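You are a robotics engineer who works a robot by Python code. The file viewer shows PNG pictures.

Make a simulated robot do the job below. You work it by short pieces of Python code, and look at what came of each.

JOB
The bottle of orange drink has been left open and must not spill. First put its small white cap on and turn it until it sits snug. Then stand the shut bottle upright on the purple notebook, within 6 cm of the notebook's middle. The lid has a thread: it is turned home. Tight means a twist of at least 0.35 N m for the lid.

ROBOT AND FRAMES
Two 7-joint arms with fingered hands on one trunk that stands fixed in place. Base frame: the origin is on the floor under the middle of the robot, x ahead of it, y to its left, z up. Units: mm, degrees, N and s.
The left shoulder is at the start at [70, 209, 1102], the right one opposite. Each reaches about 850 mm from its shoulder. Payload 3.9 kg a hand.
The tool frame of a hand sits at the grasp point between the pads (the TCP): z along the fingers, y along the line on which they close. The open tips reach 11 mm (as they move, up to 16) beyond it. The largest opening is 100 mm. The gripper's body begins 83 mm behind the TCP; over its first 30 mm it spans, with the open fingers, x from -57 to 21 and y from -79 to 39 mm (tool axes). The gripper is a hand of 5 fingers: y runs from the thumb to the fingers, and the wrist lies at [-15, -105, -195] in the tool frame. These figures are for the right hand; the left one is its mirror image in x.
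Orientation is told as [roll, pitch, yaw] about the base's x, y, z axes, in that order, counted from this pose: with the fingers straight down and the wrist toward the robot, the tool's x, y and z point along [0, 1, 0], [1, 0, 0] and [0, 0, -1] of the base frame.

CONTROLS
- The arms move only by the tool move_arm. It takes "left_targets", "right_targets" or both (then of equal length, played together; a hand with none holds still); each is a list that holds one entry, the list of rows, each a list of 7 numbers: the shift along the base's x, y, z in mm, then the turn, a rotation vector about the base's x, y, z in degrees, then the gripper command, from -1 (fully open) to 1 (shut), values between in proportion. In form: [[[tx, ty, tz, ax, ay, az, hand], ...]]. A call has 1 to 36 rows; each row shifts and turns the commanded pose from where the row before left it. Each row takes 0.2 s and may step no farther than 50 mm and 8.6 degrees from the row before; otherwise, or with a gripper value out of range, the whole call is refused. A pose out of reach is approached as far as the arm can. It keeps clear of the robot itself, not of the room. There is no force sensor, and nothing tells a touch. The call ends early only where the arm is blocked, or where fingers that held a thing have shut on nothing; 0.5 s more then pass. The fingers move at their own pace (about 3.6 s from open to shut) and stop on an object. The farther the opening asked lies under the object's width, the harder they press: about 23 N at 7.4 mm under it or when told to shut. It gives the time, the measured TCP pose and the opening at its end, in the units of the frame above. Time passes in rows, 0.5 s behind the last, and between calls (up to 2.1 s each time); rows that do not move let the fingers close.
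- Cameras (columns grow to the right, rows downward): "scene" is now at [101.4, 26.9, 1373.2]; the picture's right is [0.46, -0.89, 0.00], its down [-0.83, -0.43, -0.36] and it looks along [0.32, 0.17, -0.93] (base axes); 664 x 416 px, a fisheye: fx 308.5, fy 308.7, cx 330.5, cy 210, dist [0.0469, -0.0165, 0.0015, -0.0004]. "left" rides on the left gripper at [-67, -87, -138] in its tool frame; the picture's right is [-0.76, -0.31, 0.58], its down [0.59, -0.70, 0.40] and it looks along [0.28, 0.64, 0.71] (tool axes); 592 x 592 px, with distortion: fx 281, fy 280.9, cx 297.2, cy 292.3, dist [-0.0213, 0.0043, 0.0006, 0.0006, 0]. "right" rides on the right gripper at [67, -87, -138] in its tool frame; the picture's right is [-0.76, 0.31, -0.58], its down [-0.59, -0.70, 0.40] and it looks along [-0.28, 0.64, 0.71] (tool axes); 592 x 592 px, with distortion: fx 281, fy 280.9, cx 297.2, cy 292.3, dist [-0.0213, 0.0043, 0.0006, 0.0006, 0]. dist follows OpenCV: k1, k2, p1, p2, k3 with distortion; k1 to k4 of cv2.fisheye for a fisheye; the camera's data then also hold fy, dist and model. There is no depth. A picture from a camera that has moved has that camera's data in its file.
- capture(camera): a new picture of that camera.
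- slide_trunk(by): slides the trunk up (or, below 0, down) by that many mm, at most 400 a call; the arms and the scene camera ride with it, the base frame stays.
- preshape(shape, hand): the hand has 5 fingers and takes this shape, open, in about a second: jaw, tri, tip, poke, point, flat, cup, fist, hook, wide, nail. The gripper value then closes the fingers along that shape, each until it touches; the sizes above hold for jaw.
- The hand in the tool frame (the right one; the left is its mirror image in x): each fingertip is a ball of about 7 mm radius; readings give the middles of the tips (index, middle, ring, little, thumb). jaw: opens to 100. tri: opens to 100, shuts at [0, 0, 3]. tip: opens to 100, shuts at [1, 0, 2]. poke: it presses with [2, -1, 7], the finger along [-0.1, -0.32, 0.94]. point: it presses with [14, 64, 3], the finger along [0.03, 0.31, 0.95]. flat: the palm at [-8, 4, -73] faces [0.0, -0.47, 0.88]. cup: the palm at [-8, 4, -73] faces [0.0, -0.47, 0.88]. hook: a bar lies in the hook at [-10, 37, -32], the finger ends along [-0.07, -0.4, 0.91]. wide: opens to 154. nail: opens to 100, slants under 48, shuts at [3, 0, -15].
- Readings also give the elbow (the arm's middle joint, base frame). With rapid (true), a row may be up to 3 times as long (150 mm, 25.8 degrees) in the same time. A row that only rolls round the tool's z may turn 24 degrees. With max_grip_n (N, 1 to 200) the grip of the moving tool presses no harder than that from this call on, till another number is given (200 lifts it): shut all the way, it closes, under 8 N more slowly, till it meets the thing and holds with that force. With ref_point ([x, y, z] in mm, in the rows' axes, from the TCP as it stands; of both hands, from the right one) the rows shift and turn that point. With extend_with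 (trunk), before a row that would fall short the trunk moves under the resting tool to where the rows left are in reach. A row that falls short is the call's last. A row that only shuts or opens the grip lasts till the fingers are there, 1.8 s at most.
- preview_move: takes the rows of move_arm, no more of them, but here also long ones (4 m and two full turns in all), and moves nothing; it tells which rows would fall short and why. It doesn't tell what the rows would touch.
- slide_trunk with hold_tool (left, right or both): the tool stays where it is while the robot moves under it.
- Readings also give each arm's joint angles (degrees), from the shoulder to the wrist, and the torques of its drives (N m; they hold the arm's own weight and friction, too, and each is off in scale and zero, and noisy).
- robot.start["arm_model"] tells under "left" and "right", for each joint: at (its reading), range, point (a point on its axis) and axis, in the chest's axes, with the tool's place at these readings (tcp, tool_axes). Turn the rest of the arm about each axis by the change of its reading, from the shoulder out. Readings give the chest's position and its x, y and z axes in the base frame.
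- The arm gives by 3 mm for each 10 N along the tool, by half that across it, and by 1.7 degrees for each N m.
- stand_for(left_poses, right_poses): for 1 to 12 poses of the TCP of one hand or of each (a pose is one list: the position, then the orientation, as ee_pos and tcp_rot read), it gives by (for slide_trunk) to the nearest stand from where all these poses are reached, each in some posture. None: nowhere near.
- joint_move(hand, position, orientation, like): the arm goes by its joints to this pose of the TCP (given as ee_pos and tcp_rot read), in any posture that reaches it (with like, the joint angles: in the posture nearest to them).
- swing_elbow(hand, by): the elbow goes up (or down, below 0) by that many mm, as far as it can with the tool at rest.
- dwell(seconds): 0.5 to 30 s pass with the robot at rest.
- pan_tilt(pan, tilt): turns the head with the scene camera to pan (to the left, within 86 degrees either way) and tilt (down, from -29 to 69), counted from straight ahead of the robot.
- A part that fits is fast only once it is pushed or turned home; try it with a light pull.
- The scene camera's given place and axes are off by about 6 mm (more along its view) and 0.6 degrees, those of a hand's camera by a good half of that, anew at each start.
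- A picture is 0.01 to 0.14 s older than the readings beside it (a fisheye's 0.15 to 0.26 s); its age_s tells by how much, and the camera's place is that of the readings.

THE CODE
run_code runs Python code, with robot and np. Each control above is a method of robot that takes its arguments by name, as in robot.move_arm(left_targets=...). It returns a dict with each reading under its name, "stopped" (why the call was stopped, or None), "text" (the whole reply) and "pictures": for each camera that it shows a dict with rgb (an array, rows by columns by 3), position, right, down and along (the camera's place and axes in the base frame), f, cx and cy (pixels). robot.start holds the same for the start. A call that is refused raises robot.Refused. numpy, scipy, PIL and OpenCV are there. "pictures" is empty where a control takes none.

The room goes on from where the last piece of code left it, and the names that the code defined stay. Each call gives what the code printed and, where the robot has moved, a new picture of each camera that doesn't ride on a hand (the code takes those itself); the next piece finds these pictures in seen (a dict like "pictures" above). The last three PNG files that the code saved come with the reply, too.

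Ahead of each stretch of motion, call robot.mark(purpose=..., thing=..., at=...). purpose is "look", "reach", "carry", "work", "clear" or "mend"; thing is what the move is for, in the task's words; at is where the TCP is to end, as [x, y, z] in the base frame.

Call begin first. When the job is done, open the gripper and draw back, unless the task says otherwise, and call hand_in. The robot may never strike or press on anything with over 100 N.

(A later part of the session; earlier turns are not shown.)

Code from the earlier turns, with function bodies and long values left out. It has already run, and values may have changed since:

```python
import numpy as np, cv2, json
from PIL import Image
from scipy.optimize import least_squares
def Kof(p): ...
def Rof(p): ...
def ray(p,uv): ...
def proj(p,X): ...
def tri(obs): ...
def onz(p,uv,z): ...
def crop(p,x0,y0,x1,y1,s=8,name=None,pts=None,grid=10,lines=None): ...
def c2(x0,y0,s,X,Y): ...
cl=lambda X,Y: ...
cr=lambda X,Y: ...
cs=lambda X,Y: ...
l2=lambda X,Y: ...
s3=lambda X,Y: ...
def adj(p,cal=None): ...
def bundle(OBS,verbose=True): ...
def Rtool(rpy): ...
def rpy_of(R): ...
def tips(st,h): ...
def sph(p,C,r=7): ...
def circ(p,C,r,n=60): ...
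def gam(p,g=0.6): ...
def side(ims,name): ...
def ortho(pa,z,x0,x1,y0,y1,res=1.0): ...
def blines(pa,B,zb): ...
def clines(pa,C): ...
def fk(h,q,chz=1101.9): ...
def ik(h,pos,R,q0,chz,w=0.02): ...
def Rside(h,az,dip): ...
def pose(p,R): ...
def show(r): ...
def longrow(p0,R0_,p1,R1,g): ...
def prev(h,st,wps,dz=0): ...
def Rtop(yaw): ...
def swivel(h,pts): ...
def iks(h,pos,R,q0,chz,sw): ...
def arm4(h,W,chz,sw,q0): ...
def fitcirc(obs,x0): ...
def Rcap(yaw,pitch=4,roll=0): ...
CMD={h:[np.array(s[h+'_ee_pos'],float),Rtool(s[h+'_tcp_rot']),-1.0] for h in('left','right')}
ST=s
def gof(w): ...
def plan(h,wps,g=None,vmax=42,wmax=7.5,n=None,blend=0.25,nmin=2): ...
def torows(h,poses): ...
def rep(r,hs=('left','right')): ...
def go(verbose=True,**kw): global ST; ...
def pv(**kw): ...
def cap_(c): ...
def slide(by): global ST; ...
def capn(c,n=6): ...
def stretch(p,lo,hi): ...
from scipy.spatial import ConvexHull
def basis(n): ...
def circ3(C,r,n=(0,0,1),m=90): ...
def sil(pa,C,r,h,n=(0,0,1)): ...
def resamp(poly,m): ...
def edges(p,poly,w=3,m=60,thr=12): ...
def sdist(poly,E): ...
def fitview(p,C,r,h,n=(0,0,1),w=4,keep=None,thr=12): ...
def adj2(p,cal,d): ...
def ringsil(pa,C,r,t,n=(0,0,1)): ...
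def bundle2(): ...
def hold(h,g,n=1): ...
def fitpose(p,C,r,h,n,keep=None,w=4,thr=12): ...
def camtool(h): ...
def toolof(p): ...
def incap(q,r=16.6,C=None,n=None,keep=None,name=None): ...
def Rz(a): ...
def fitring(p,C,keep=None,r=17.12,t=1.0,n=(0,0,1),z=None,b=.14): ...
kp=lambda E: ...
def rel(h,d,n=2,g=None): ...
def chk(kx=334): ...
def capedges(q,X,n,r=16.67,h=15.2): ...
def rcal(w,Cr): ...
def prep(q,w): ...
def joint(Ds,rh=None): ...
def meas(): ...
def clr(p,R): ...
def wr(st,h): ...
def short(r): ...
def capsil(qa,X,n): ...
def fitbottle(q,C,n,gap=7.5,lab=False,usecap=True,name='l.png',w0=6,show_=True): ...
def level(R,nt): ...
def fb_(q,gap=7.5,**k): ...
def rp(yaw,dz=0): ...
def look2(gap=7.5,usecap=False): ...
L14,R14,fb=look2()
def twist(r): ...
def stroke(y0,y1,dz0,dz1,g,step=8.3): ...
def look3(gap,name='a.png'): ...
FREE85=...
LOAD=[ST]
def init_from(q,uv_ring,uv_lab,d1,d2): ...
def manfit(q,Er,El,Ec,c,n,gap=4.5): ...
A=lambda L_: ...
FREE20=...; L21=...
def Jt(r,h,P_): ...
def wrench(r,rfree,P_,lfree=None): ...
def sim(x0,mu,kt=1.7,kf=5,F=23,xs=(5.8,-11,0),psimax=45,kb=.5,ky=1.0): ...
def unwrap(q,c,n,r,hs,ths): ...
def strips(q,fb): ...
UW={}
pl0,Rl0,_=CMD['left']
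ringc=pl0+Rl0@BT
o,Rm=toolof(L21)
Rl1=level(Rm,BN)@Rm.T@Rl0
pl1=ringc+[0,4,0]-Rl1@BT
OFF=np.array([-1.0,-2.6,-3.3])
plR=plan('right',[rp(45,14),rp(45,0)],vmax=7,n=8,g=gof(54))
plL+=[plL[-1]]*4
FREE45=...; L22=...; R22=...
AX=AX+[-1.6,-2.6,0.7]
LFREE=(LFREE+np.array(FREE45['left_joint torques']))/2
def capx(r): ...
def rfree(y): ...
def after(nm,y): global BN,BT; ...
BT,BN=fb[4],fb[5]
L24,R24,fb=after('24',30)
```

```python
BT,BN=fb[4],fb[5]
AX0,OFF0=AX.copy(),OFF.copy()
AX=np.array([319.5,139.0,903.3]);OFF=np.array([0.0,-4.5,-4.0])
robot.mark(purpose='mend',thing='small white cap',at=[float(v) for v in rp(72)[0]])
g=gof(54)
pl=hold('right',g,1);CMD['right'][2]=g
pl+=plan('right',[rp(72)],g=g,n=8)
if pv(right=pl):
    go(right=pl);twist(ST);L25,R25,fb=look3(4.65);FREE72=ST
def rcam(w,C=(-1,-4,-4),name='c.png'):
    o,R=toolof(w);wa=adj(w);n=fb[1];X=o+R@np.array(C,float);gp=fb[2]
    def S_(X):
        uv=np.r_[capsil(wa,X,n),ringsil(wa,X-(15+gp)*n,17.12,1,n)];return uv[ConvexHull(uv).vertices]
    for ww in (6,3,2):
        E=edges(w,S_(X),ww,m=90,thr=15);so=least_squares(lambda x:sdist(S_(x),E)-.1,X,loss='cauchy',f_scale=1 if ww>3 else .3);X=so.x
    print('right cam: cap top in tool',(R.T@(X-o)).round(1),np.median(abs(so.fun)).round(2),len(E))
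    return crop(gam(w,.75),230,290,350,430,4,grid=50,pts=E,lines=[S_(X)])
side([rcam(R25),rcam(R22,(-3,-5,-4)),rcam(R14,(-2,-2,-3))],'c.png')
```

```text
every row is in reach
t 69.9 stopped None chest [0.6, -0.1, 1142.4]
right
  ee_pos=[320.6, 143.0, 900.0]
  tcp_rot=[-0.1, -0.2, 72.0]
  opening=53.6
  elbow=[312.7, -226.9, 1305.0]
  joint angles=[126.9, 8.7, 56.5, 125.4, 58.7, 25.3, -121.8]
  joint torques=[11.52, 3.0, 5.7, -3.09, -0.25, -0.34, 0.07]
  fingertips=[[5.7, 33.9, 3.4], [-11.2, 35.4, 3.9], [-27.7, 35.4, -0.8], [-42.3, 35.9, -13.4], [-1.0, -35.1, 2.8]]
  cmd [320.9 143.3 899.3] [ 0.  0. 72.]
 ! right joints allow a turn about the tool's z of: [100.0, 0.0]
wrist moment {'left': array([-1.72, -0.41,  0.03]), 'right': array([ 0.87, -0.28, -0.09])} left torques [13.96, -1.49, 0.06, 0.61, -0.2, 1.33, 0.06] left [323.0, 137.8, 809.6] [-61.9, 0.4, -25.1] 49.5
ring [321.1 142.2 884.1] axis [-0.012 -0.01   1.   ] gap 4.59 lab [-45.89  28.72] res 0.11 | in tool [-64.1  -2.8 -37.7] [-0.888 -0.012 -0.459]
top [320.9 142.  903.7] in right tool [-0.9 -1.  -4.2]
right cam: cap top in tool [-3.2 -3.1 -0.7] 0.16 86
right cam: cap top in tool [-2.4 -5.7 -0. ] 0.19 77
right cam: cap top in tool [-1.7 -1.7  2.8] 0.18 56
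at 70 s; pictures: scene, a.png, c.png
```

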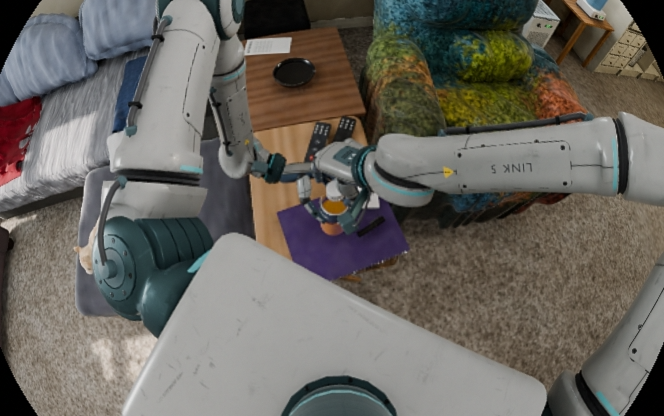

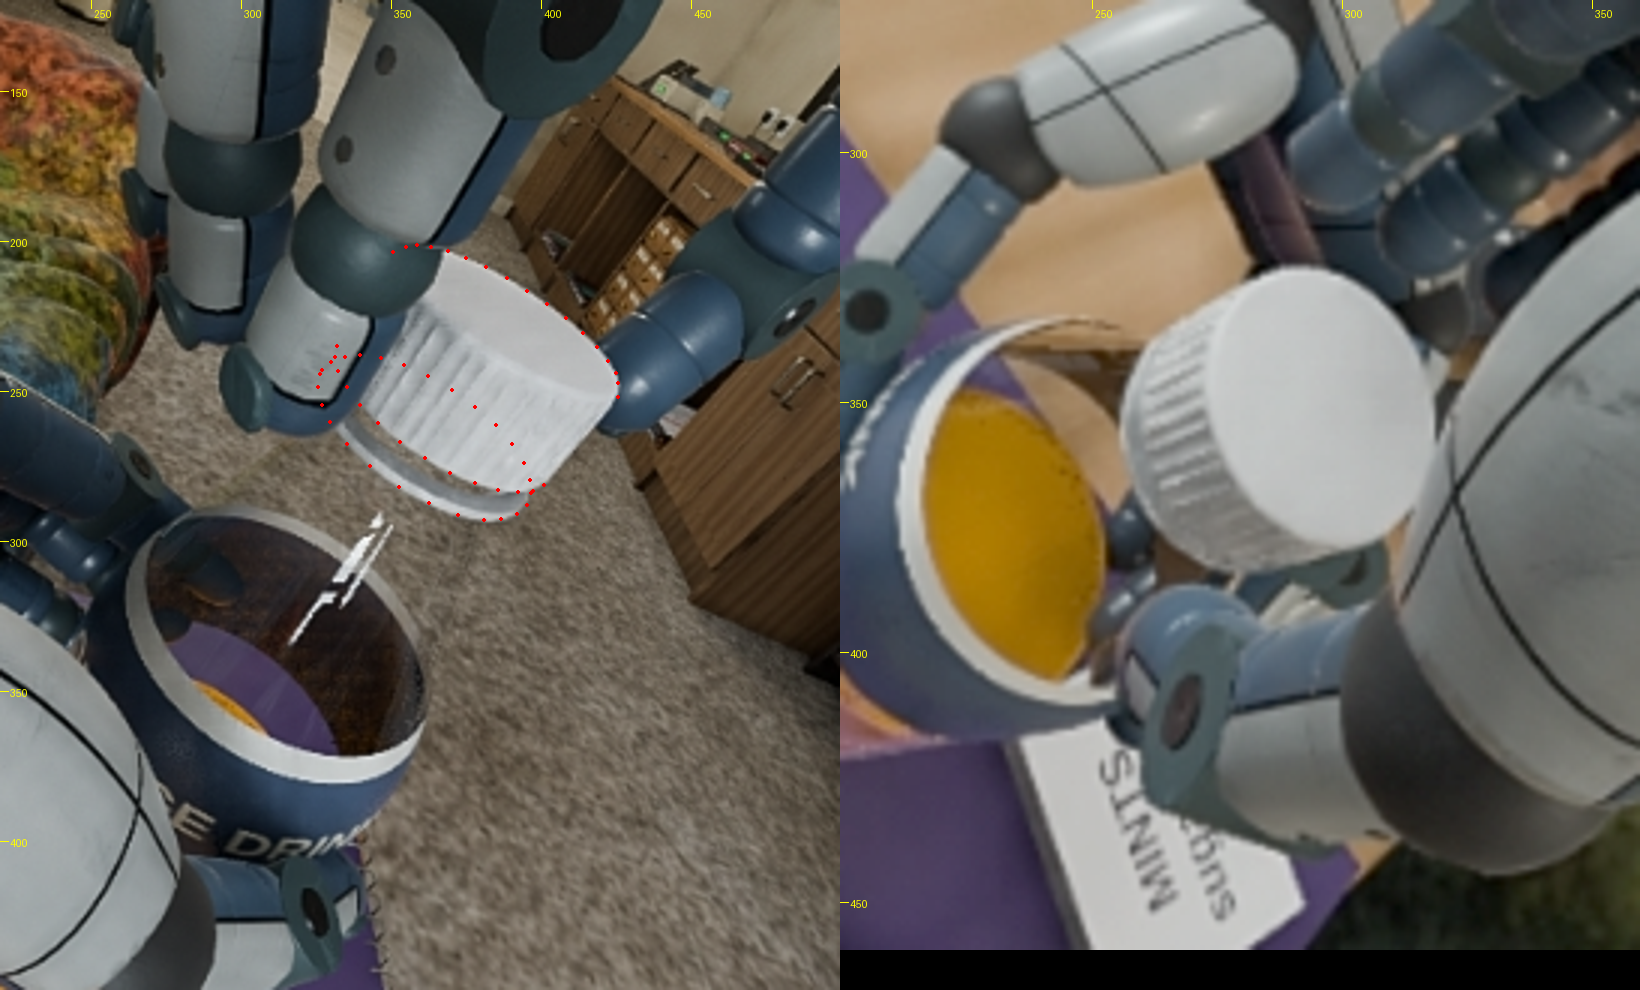

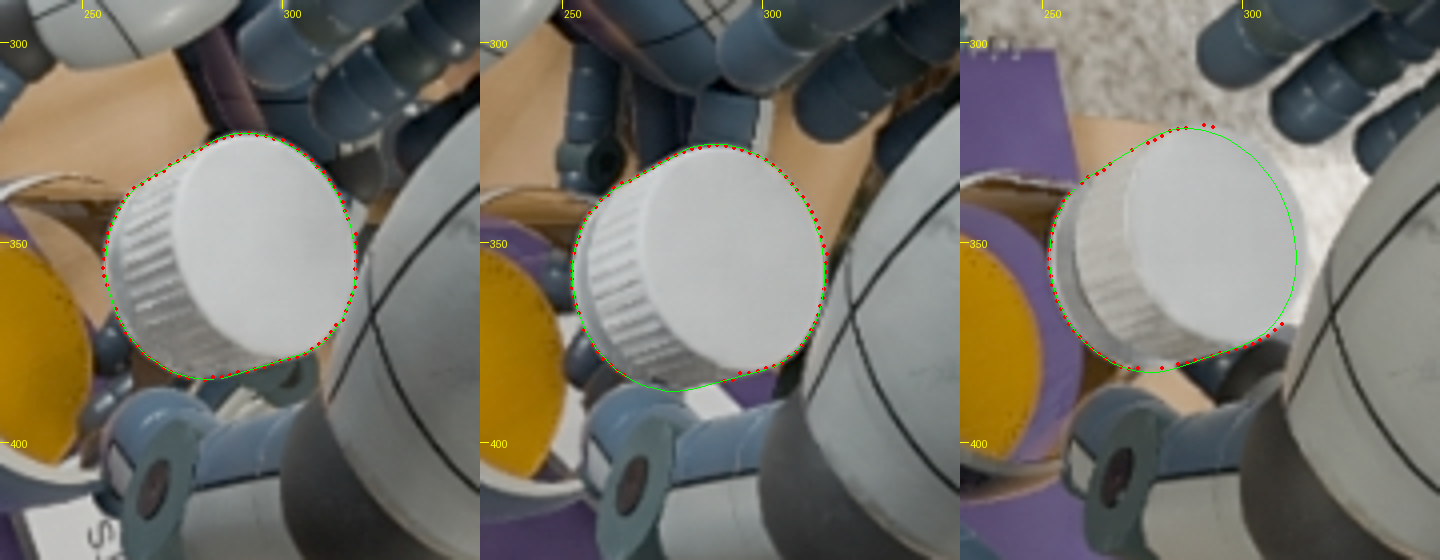

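```python
BT,BN=fb[4],fb[5];UW['25']=strips(L25,fb)
TT=np.array([[5.7,34.2,3.8],[-10.9,35,4.1],[-27.5,34.8,0.2],[-42.2,35.5,-13.3],[-0.3,-35.1,2.9]])
o,R=toolof(R25);T=o+TT@R.T;rr=(7,7,7,7,8)
side([crop(gam(L25,.7),255,180,455,320,5,grid=20,lines=[sph(adj(L25),c,r) for c,r in zip(T,rr)]),crop(gam(R25,.7),240,280,350,440,5,grid=20,lines=[sph(adj(R25),c,r) for c,r in zip(T,rr)])],'a.png')
o2,R2_=toolof(R22);T2=o2+TT@R2_.T
crop(gam(L22,.7),255,170,475,320,5,'b.png',grid=20,lines=[sph(adj(L22),c,r) for c,r in zip(T2,rr)])
print((R.T@(adj(L25)['position']-o)).round(1),(R.T@Rof(adj(L25))).round(2))
```

```text
[ 64.6  90.1 -35.3] [[ 0.41  0.71 -0.57]
 [-0.82  0.02 -0.57]
 [-0.4   0.7   0.59]]
at 70 s; pictures: a.png, b.png
```

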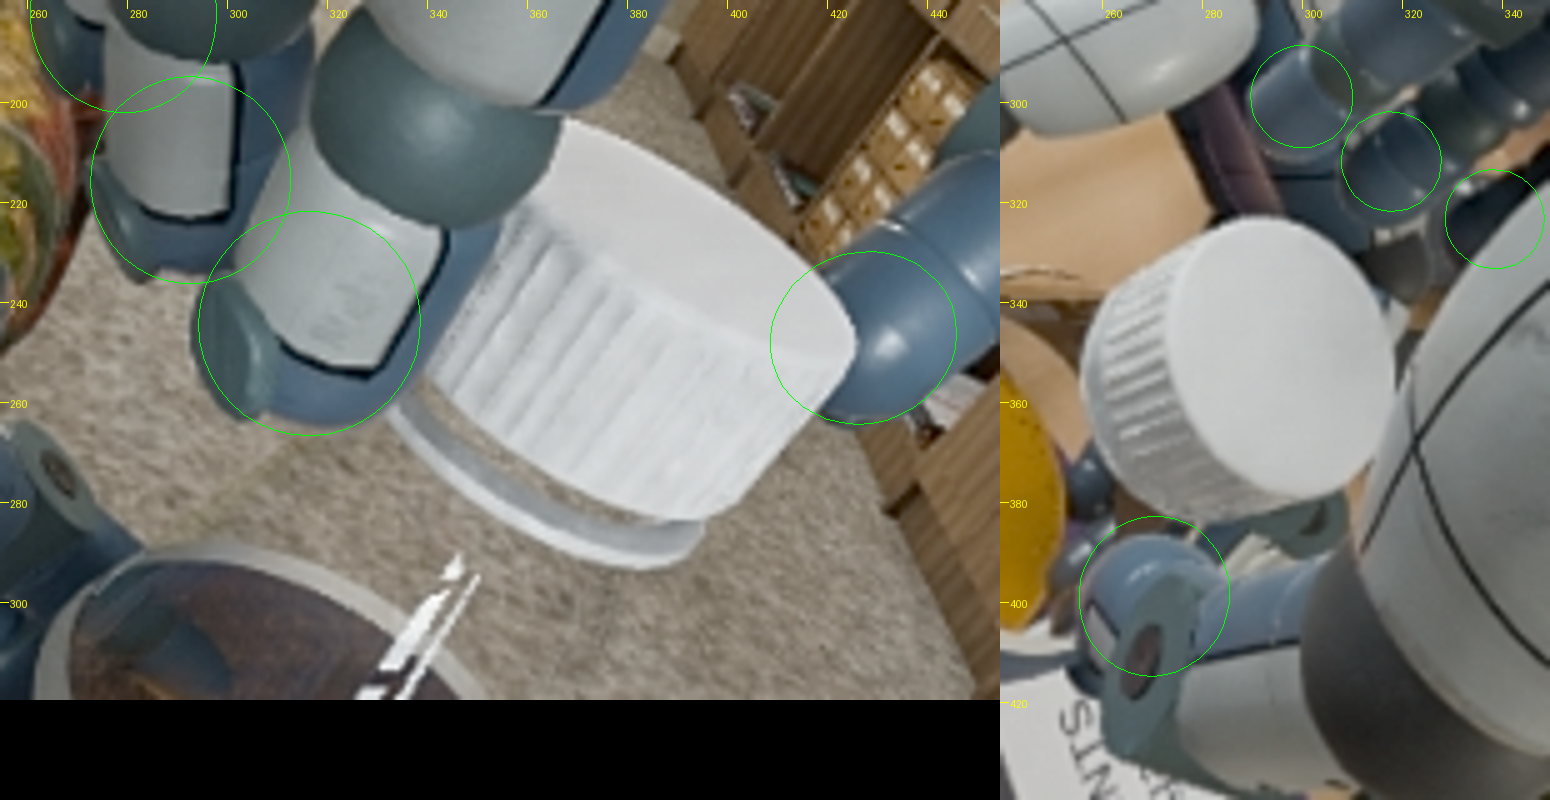

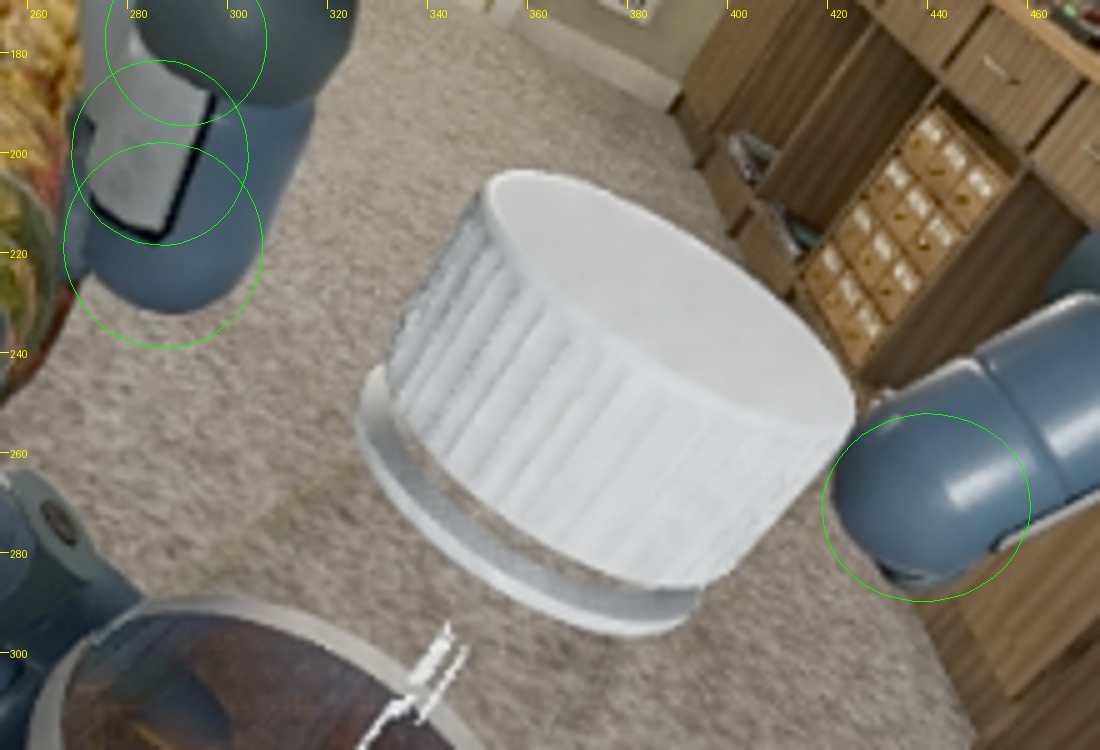

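```python
pr,Rr,_=CMD['right'];AX=pr+Rr@np.array([-1.7,-2.75,-3.25]);OFF=np.array([0.6,-4.0,-4.8])
LFREE=(LFREE*2+np.array(FREE72['left_joint torques']))/3
FR=np.array([r['right_joint torques'] for r in (FREE20,FREE45,FREE72,FREE85)]);cf=np.polyfit([20,45,72,85],FR,2)
def rfree(y): return cf[0]*y*y+cf[1]*y+cf[2]
robot.mark(purpose='work',thing='small white cap',at=[float(v) for v in rp(50)[0]])
for k in ('22','23','24'):UW.pop(k)
go(right=[(*rp(72),gof(54))]*2+[(*rp(72),1.0)]*2+[(*rp(y),1.0) for y in (69,65.5,62)])
L26,R26,fb=after('26',62);rcam(R26).save('c.png')
```

```text
t 73.3 stopped None chest [0.6, -0.1, 1142.4]
right
  ee_pos=[323.5, 143.1, 897.3]
  tcp_rot=[0.1, -0.1, 62.3]
  opening=20.7
  elbow=[317.1, -227.4, 1294.7]
  joint angles=[124.8, 8.6, 58.5, 126.7, 49.8, 35.5, -111.0]
  joint torques=[11.66, 3.3, 5.47, -3.32, -0.25, -0.03, 0.09]
  fingertips=[[6.6, 19.7, 3.9], [-11.8, 16.6, 4.4], [-28.0, 12.9, -0.4], [-43.6, 14.5, -11.0], [-1.6, -20.4, 2.4]]
  cmd [324.1 143.4 897.8] [ 0.  0. 62.]
 ! right joints allow a turn about the tool's z of: [90.0, -10.0]
wrist moment {'left': array([-1.74, -0.38, -0.12]), 'right': array([ 0.52, -0.35, -0.16])} left torques [13.21, -2.24, 0.26, 0.62, -0.35, 1.25, 0.03] left [322.3, 137.8, 810.2] [-62.1, 0.5, -25.3] 49.5
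cap by tips [ 0.4  0.1 20.6]
ring [322.4 144.8 883.5] axis [-0.003  0.015  1.   ] gap 4.91 lab [-45.89  28.72] res 0.11 | in tool [-62.1  -3.1 -39.1] [-0.877 -0.019 -0.481]
top [322.4 145.1 903.4] in right tool [ 2.1  1.9 -5.4]
F,M [ 0.    0.   -0.   -0.1   0.03 -0.05] sd [0.   0.   0.   0.15 0.05 0.06] res [-0.2  0.1  0.4  0.8 -1.   0.4  0.2  0.9  0.6 -0.2  0.3  0.3  0.1 -0.5]
F [ 0.7  0.3 -0.7]
right cam: cap top in tool [-0.1 -0.  -2.2] 0.17 77
at 73 s; pictures: scene, a.png, b.png, c.png
```

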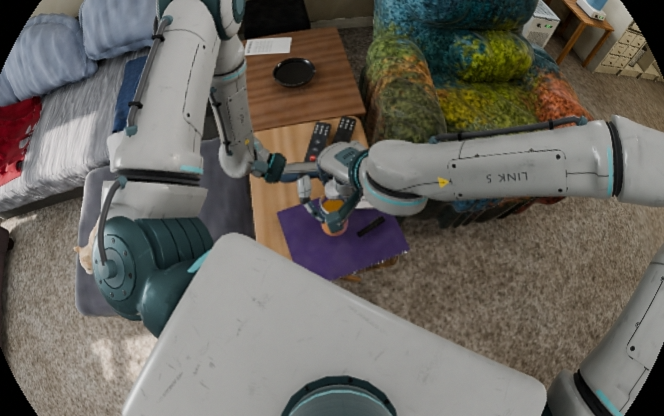

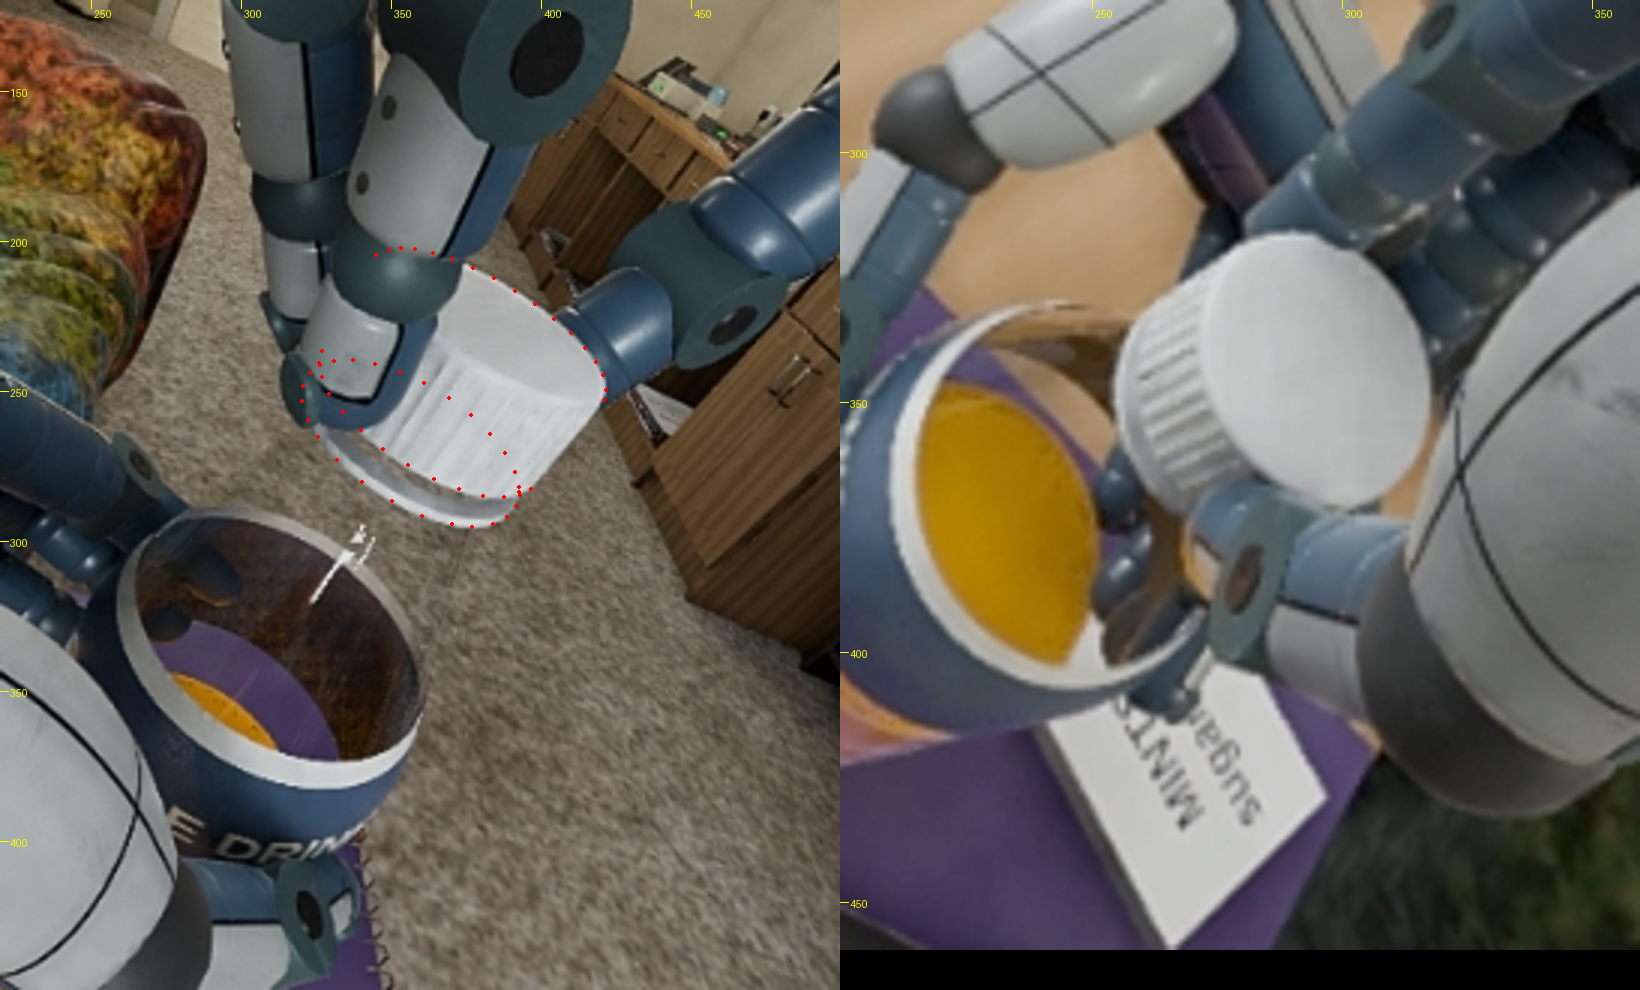

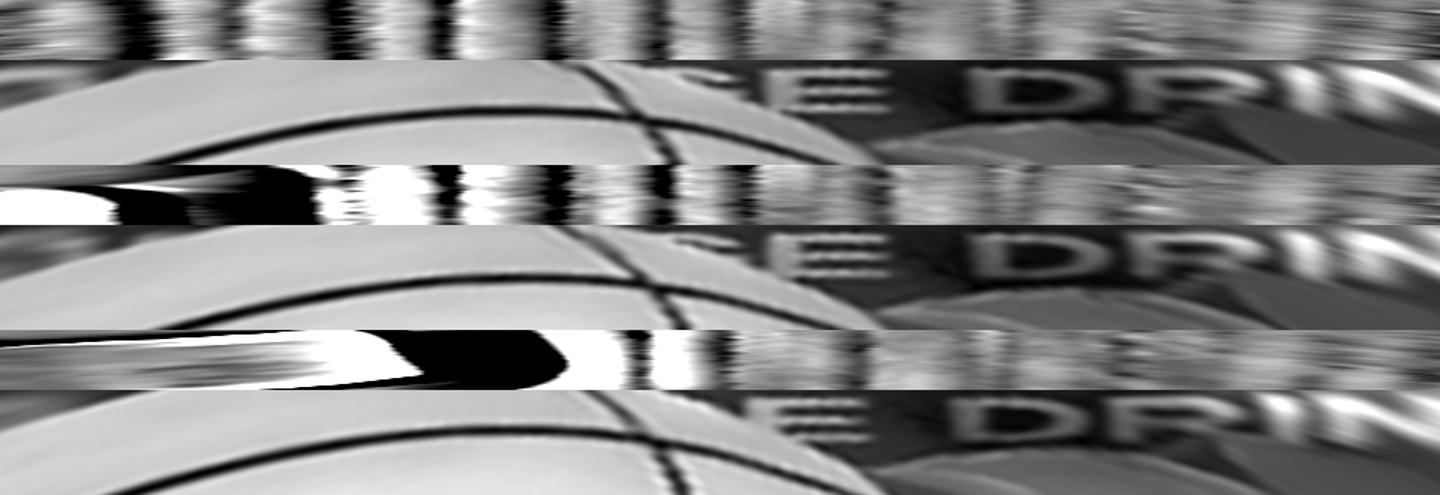

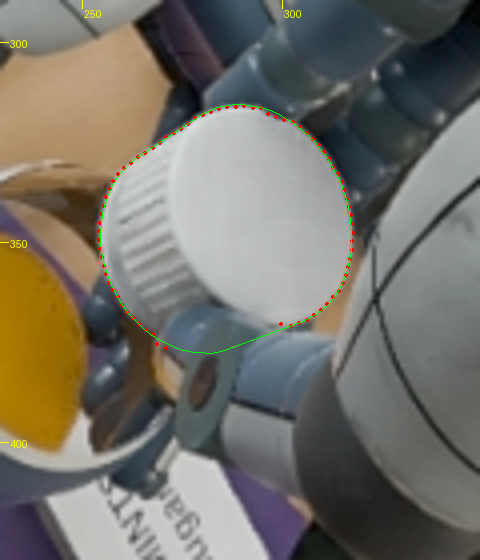

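```python
BT,BN=fb[4],fb[5]
go(right=[(*rp(y),1.0) for y in (59,56,54)])
L27,R27,fb=after('27',54);rcam(R27)
```

```text
t 74.2 stopped None chest [0.5, 0.0, 1141.7]
right
  ee_pos=[323.8, 143.9, 896.7]
  tcp_rot=[0.1, -0.2, 54.4]
  opening=20.3
  elbow=[317.4, -218.6, 1289.5]
  joint angles=[124.0, 7.5, 60.4, 127.5, 45.7, 43.8, -104.0]
  joint torques=[10.85, 3.65, 5.52, -3.73, -0.51, 0.34, 0.28]
  fingertips=[[7.5, 18.7, 4.4], [-11.8, 16.6, 4.4], [-28.0, 12.9, -0.4], [-43.6, 14.5, -11.0], [-5.6, -20.7, 1.5]]
  cmd [324.5 143.  897.8] [ 0.  0. 54.]
 ! right joints allow a turn about the tool's z of: [80.0, -20.0]
wrist moment {'left': array([-1.77, -0.42, -0.11]), 'right': array([ 0.81, -0.89, -0.55])} left torques [13.02, -2.38, 0.1, 1.05, -0.33, 1.28, 0.0] left [322.3, 137.9, 810.2] [-62.0, 0.5, -25.6] 49.5
cap by tips [-0.2 -0.6 20.8]
ring [322.6 145.2 882.3] axis [-0.004  0.016  1.   ] gap 4.67 lab [-45.89  28.72] res 0.1 | in tool [-62.3  -3.2 -39.3] [-0.876 -0.023 -0.481]
top [322.5 145.6 901.9] in right tool [ 0.9  2.7 -5.1]
F,M [ 0.    0.   -0.   -0.11 -0.01 -0.27] sd [0.   0.   0.   0.16 0.05 0.06] res [ 1.6  0.5  0.1 -0.3  1.  -0.3 -0.3  0.7  0.9  0.5  0.6 -0.2 -0.2  0.4]
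F [ 1.8  1.3 -0.9]
right cam: cap top in tool [-0.8 -0.9 -2.6] 0.19 75
at 74 s; pictures: scene, a.png, b.png
```

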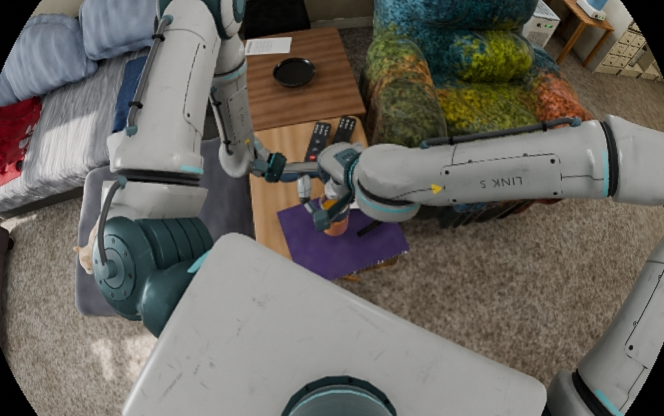

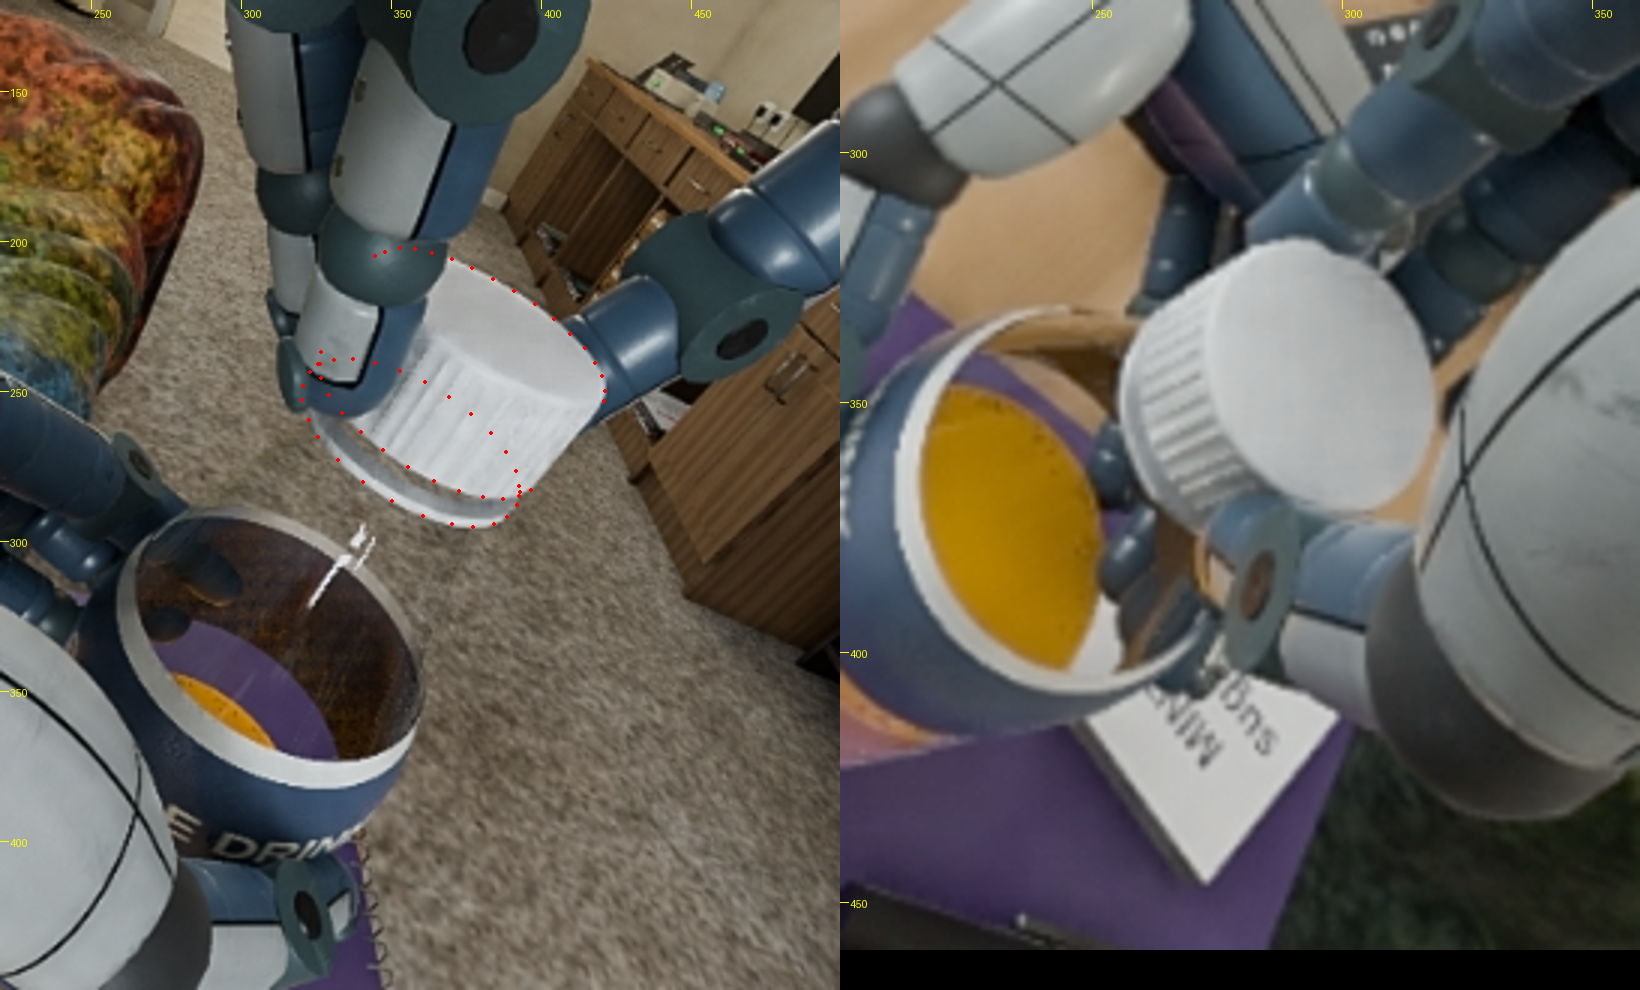

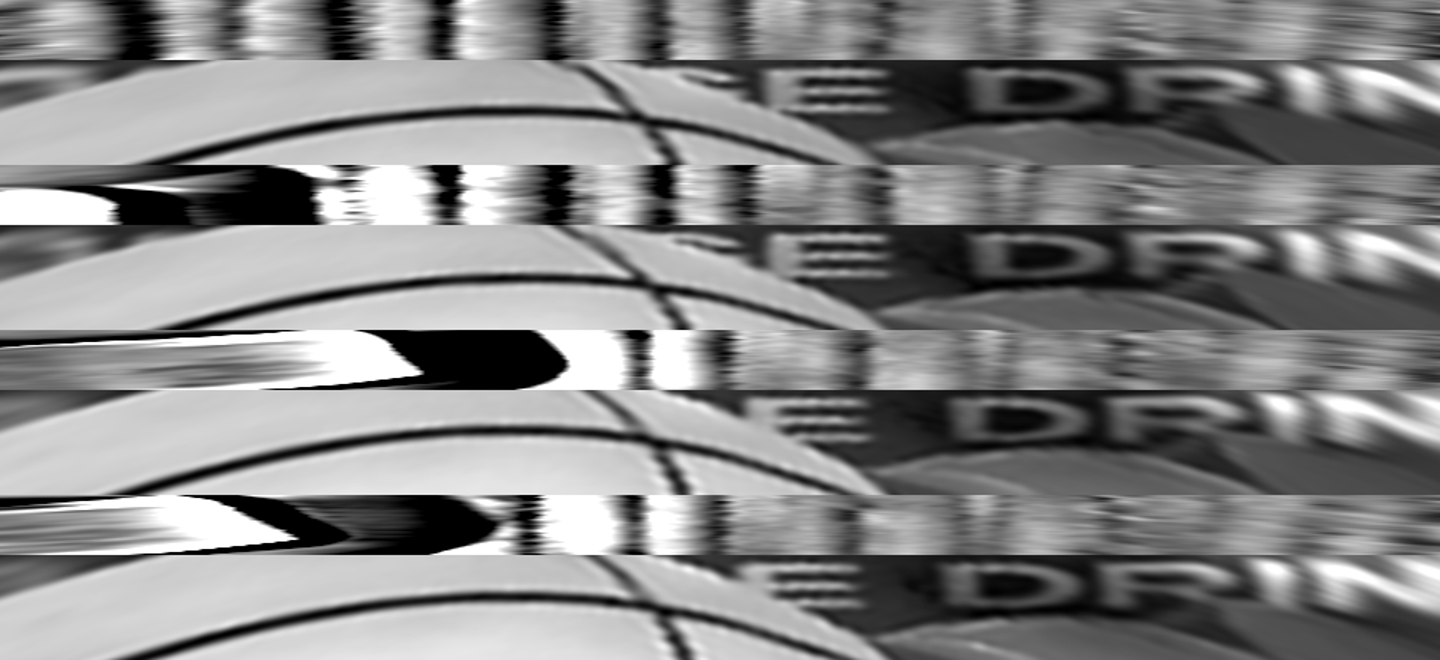

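```python
BT,BN=fb[4],fb[5]
go(right=[(*rp(y),1.0) for y in (51.5,49,47)])
L28,R28,fb=after('28',47);rcam(R28)
```

```text
t 75.3 stopped None chest [0.6, -0.1, 1141.7]
right
  ee_pos=[323.8, 143.0, 897.0]
  tcp_rot=[0.2, 0.0, 47.7]
  opening=20.2
  elbow=[317.8, -213.7, 1291.8]
  joint angles=[124.3, 6.0, 61.3, 127.9, 44.1, 49.7, -98.4]
  joint torques=[11.53, 4.08, 5.42, -3.71, -0.51, 0.49, 0.29]
  fingertips=[[7.5, 18.7, 4.4], [-12.3, 16.2, 4.0], [-28.0, 12.9, -0.4], [-43.6, 14.5, -11.0], [-3.9, -21.2, 2.0]]
  cmd [324.8 142.7 897.8] [ 0.  0. 47.]
 ! right joints allow a turn about the tool's z of: [70.0, -30.0]
wrist moment {'left': array([-1.44, -0.41,  0.08]), 'right': array([ 0.64, -0.96, -0.58])} left torques [12.84, -1.53, -0.45, 1.13, -0.09, 1.14, 0.0] left [322.6, 137.7, 810.0] [-62.0, 0.5, -25.7] 49.4
cap by tips [-0.1 -0.7 20.8]
ring [322.4 145.  884.3] axis [-0.01   0.015  1.   ] gap 4.62 lab [-45.89  28.72] res 0.11 | in tool [-62.7  -3.4 -39.3] [-0.877 -0.025 -0.48 ]
top [322.2 145.3 903.9] in right tool [ 4.5  0.2 -6.2]
F,M [ 0.    0.    0.   -0.18 -0.03 -0.36] sd [0.   0.   0.   0.16 0.05 0.06] res [ 0.5  0.6  0.4 -0.2  0.9 -0.1  0.1  0.5 -0.4  0.6 -0.5 -0.7 -0.4  0.9]
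F [1.5 0.6 0.5]
right cam: cap top in tool [ 0.6 -1.  -2.4] 0.2 79
at 75 s; pictures: scene, a.png, b.png
```

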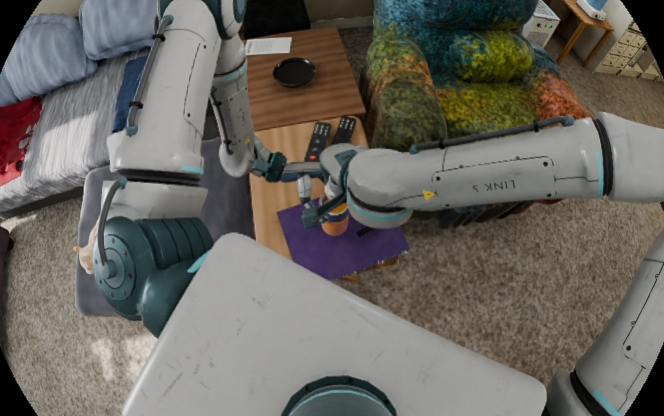

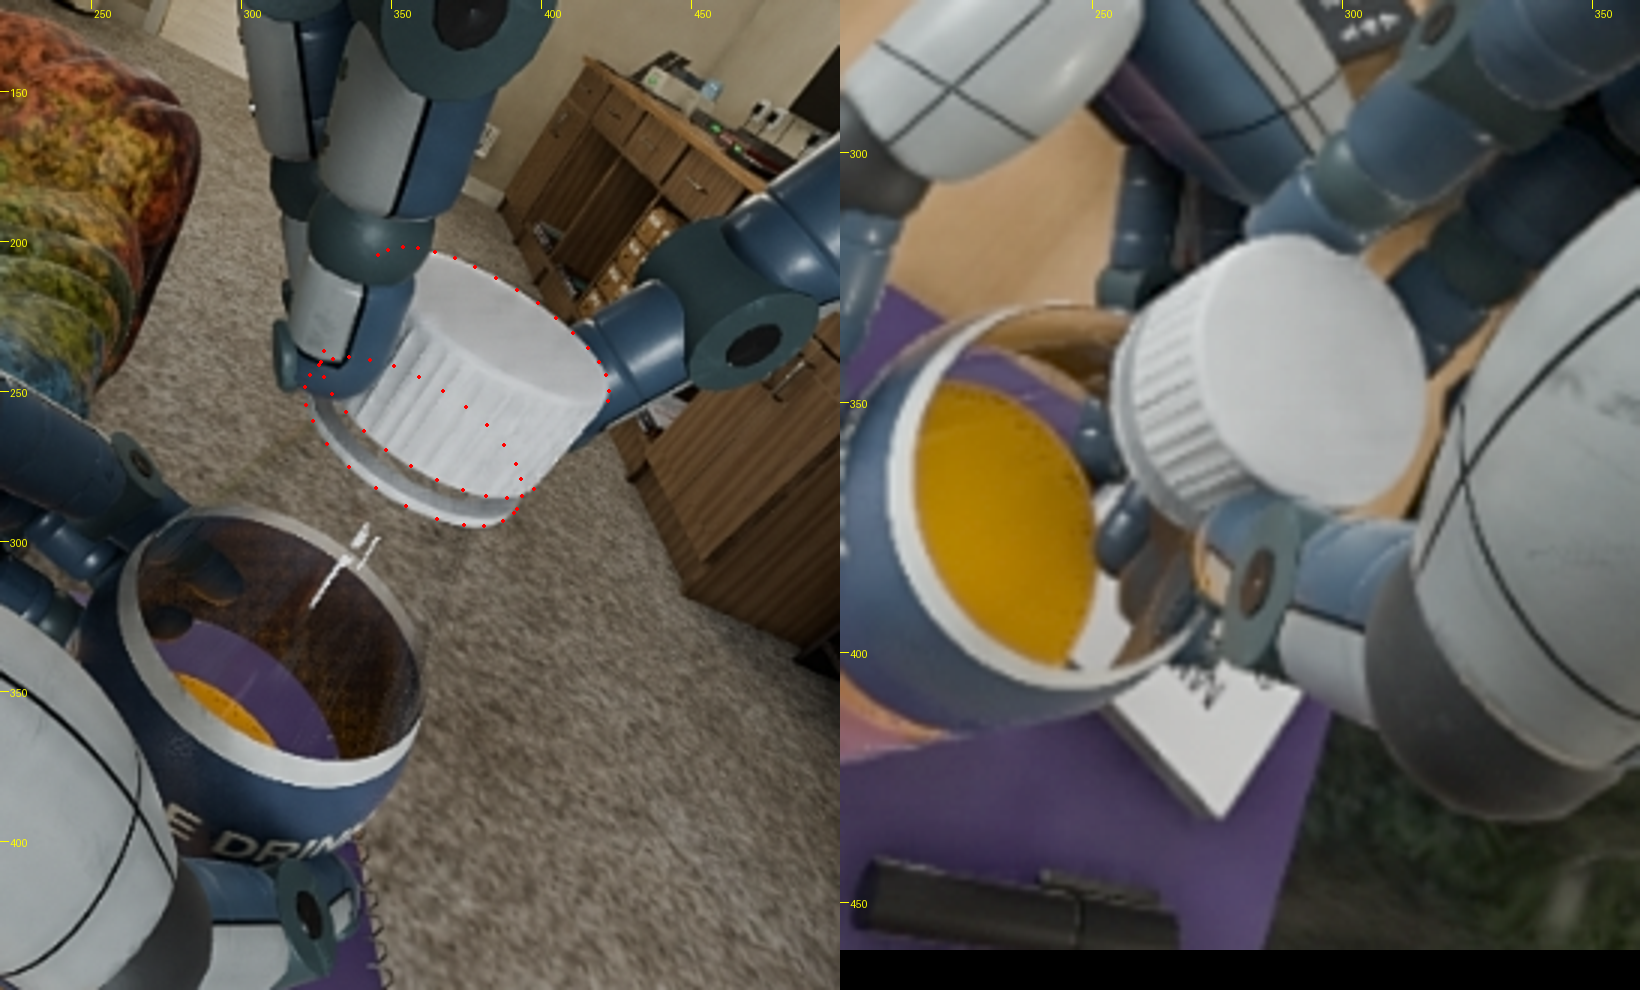

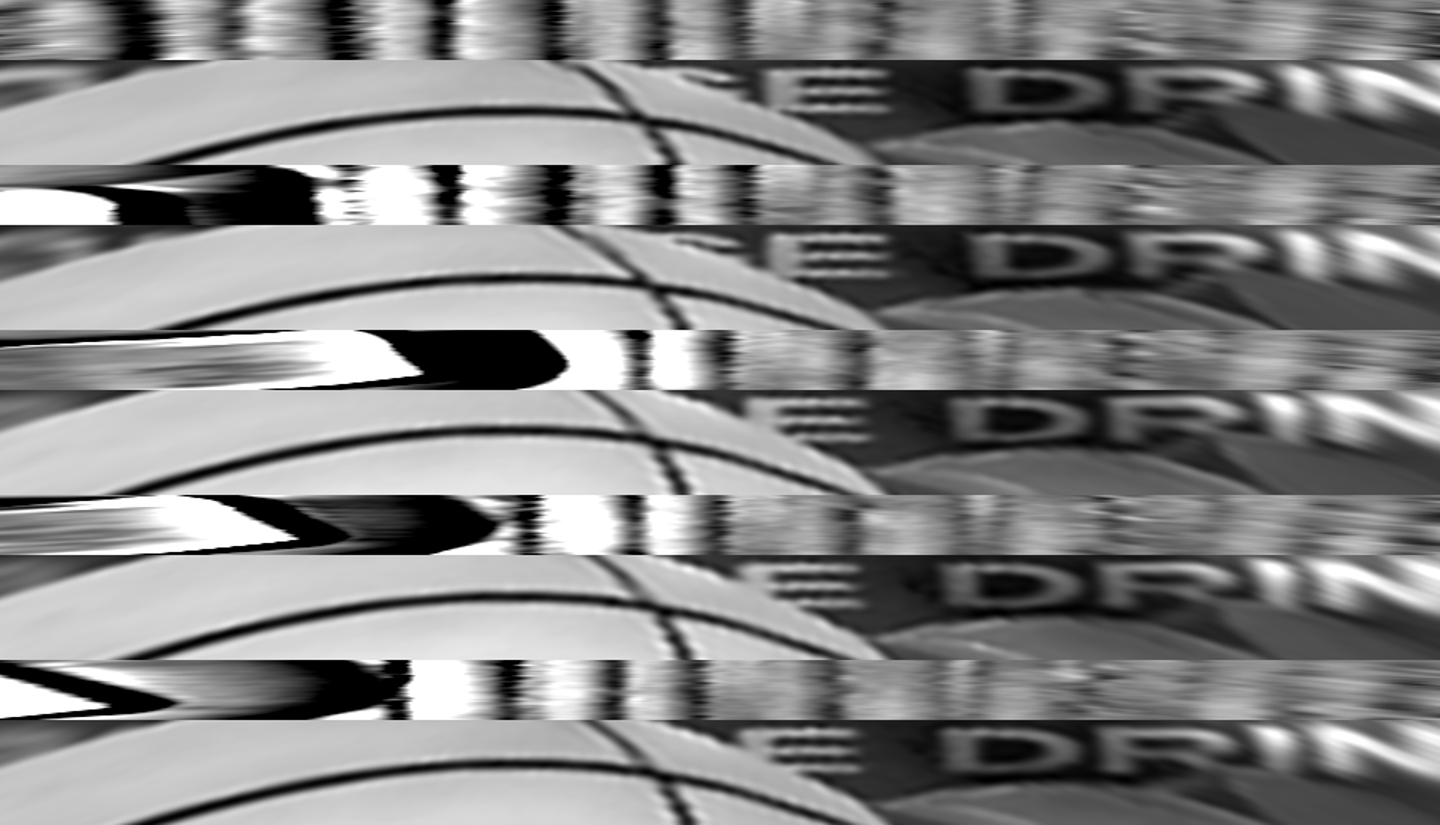

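```python
BT,BN=fb[4],fb[5]
def lean(y,dx): 
    p,R=rp(y);return p+R@np.array([dx,0,0]),R,1.0
for k in ('25','26'):UW.pop(k)
go(right=[lean(47,1.7),lean(46,3.4),lean(44.5,4.5),lean(43,4.5)])
L29,R29,fb=after('29',43);rcam(R29)
```

```text
t 76.6 stopped None chest [0.6, -0.1, 1141.7]
right
  ee_pos=[321.7, 146.9, 896.4]
  tcp_rot=[0.0, 0.1, 43.7]
  opening=20.0
  elbow=[317.5, -200.2, 1294.8]
  joint angles=[124.6, 3.9, 62.3, 127.5, 44.1, 53.5, -95.4]
  joint torques=[11.15, 3.71, 7.45, -2.97, -0.39, -0.21, 0.5]
  fingertips=[[7.5, 18.7, 4.4], [-10.5, 16.1, 5.1], [-28.0, 12.9, -0.4], [-43.6, 14.5, -11.0], [-3.3, -21.0, 2.3]]
  cmd [321.9 145.7 897.8] [ 0.  0. 43.]
 ! right joints allow a turn about the tool's z of: [70.0, -30.0]
wrist moment {'left': array([-1.24, -0.36,  0.8 ]), 'right': array([ 1.14, -0.25, -0.13])} left torques [13.1, -0.81, 0.84, -0.05, 0.63, 1.43, 0.27] left [322.2, 137.6, 810.3] [-62.1, -0.1, -25.7] 49.4
cap by tips [ 1.1 -0.9 20.6]
ring [317.5 150.3 888.1] axis [-0.045 -0.009  0.999] gap 0.41 lab [-45.89  28.72] res 0.24 | in tool [-64.9  -8.1 -45.4] [-0.895 -0.036 -0.444]
top [316.8 150.1 903.5] in right tool [ 6.8 -0.4 -6.4]
F,M [-0.    0.    0.   -0.01  0.02 -0.38] sd [0.   0.   0.   0.15 0.05 0.06] res [-0.   0.3 -0.   0.5 -0.  -0.   0.5  1.  -1.6 -0.8  0.2 -0.2 -0.2  0.3]
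F [-2.2  2.2  2.2]
right cam: cap top in tool [ 4.5 -6.3 -7.6] 0.27 71
at 77 s; pictures: scene, a.png, b.png
```

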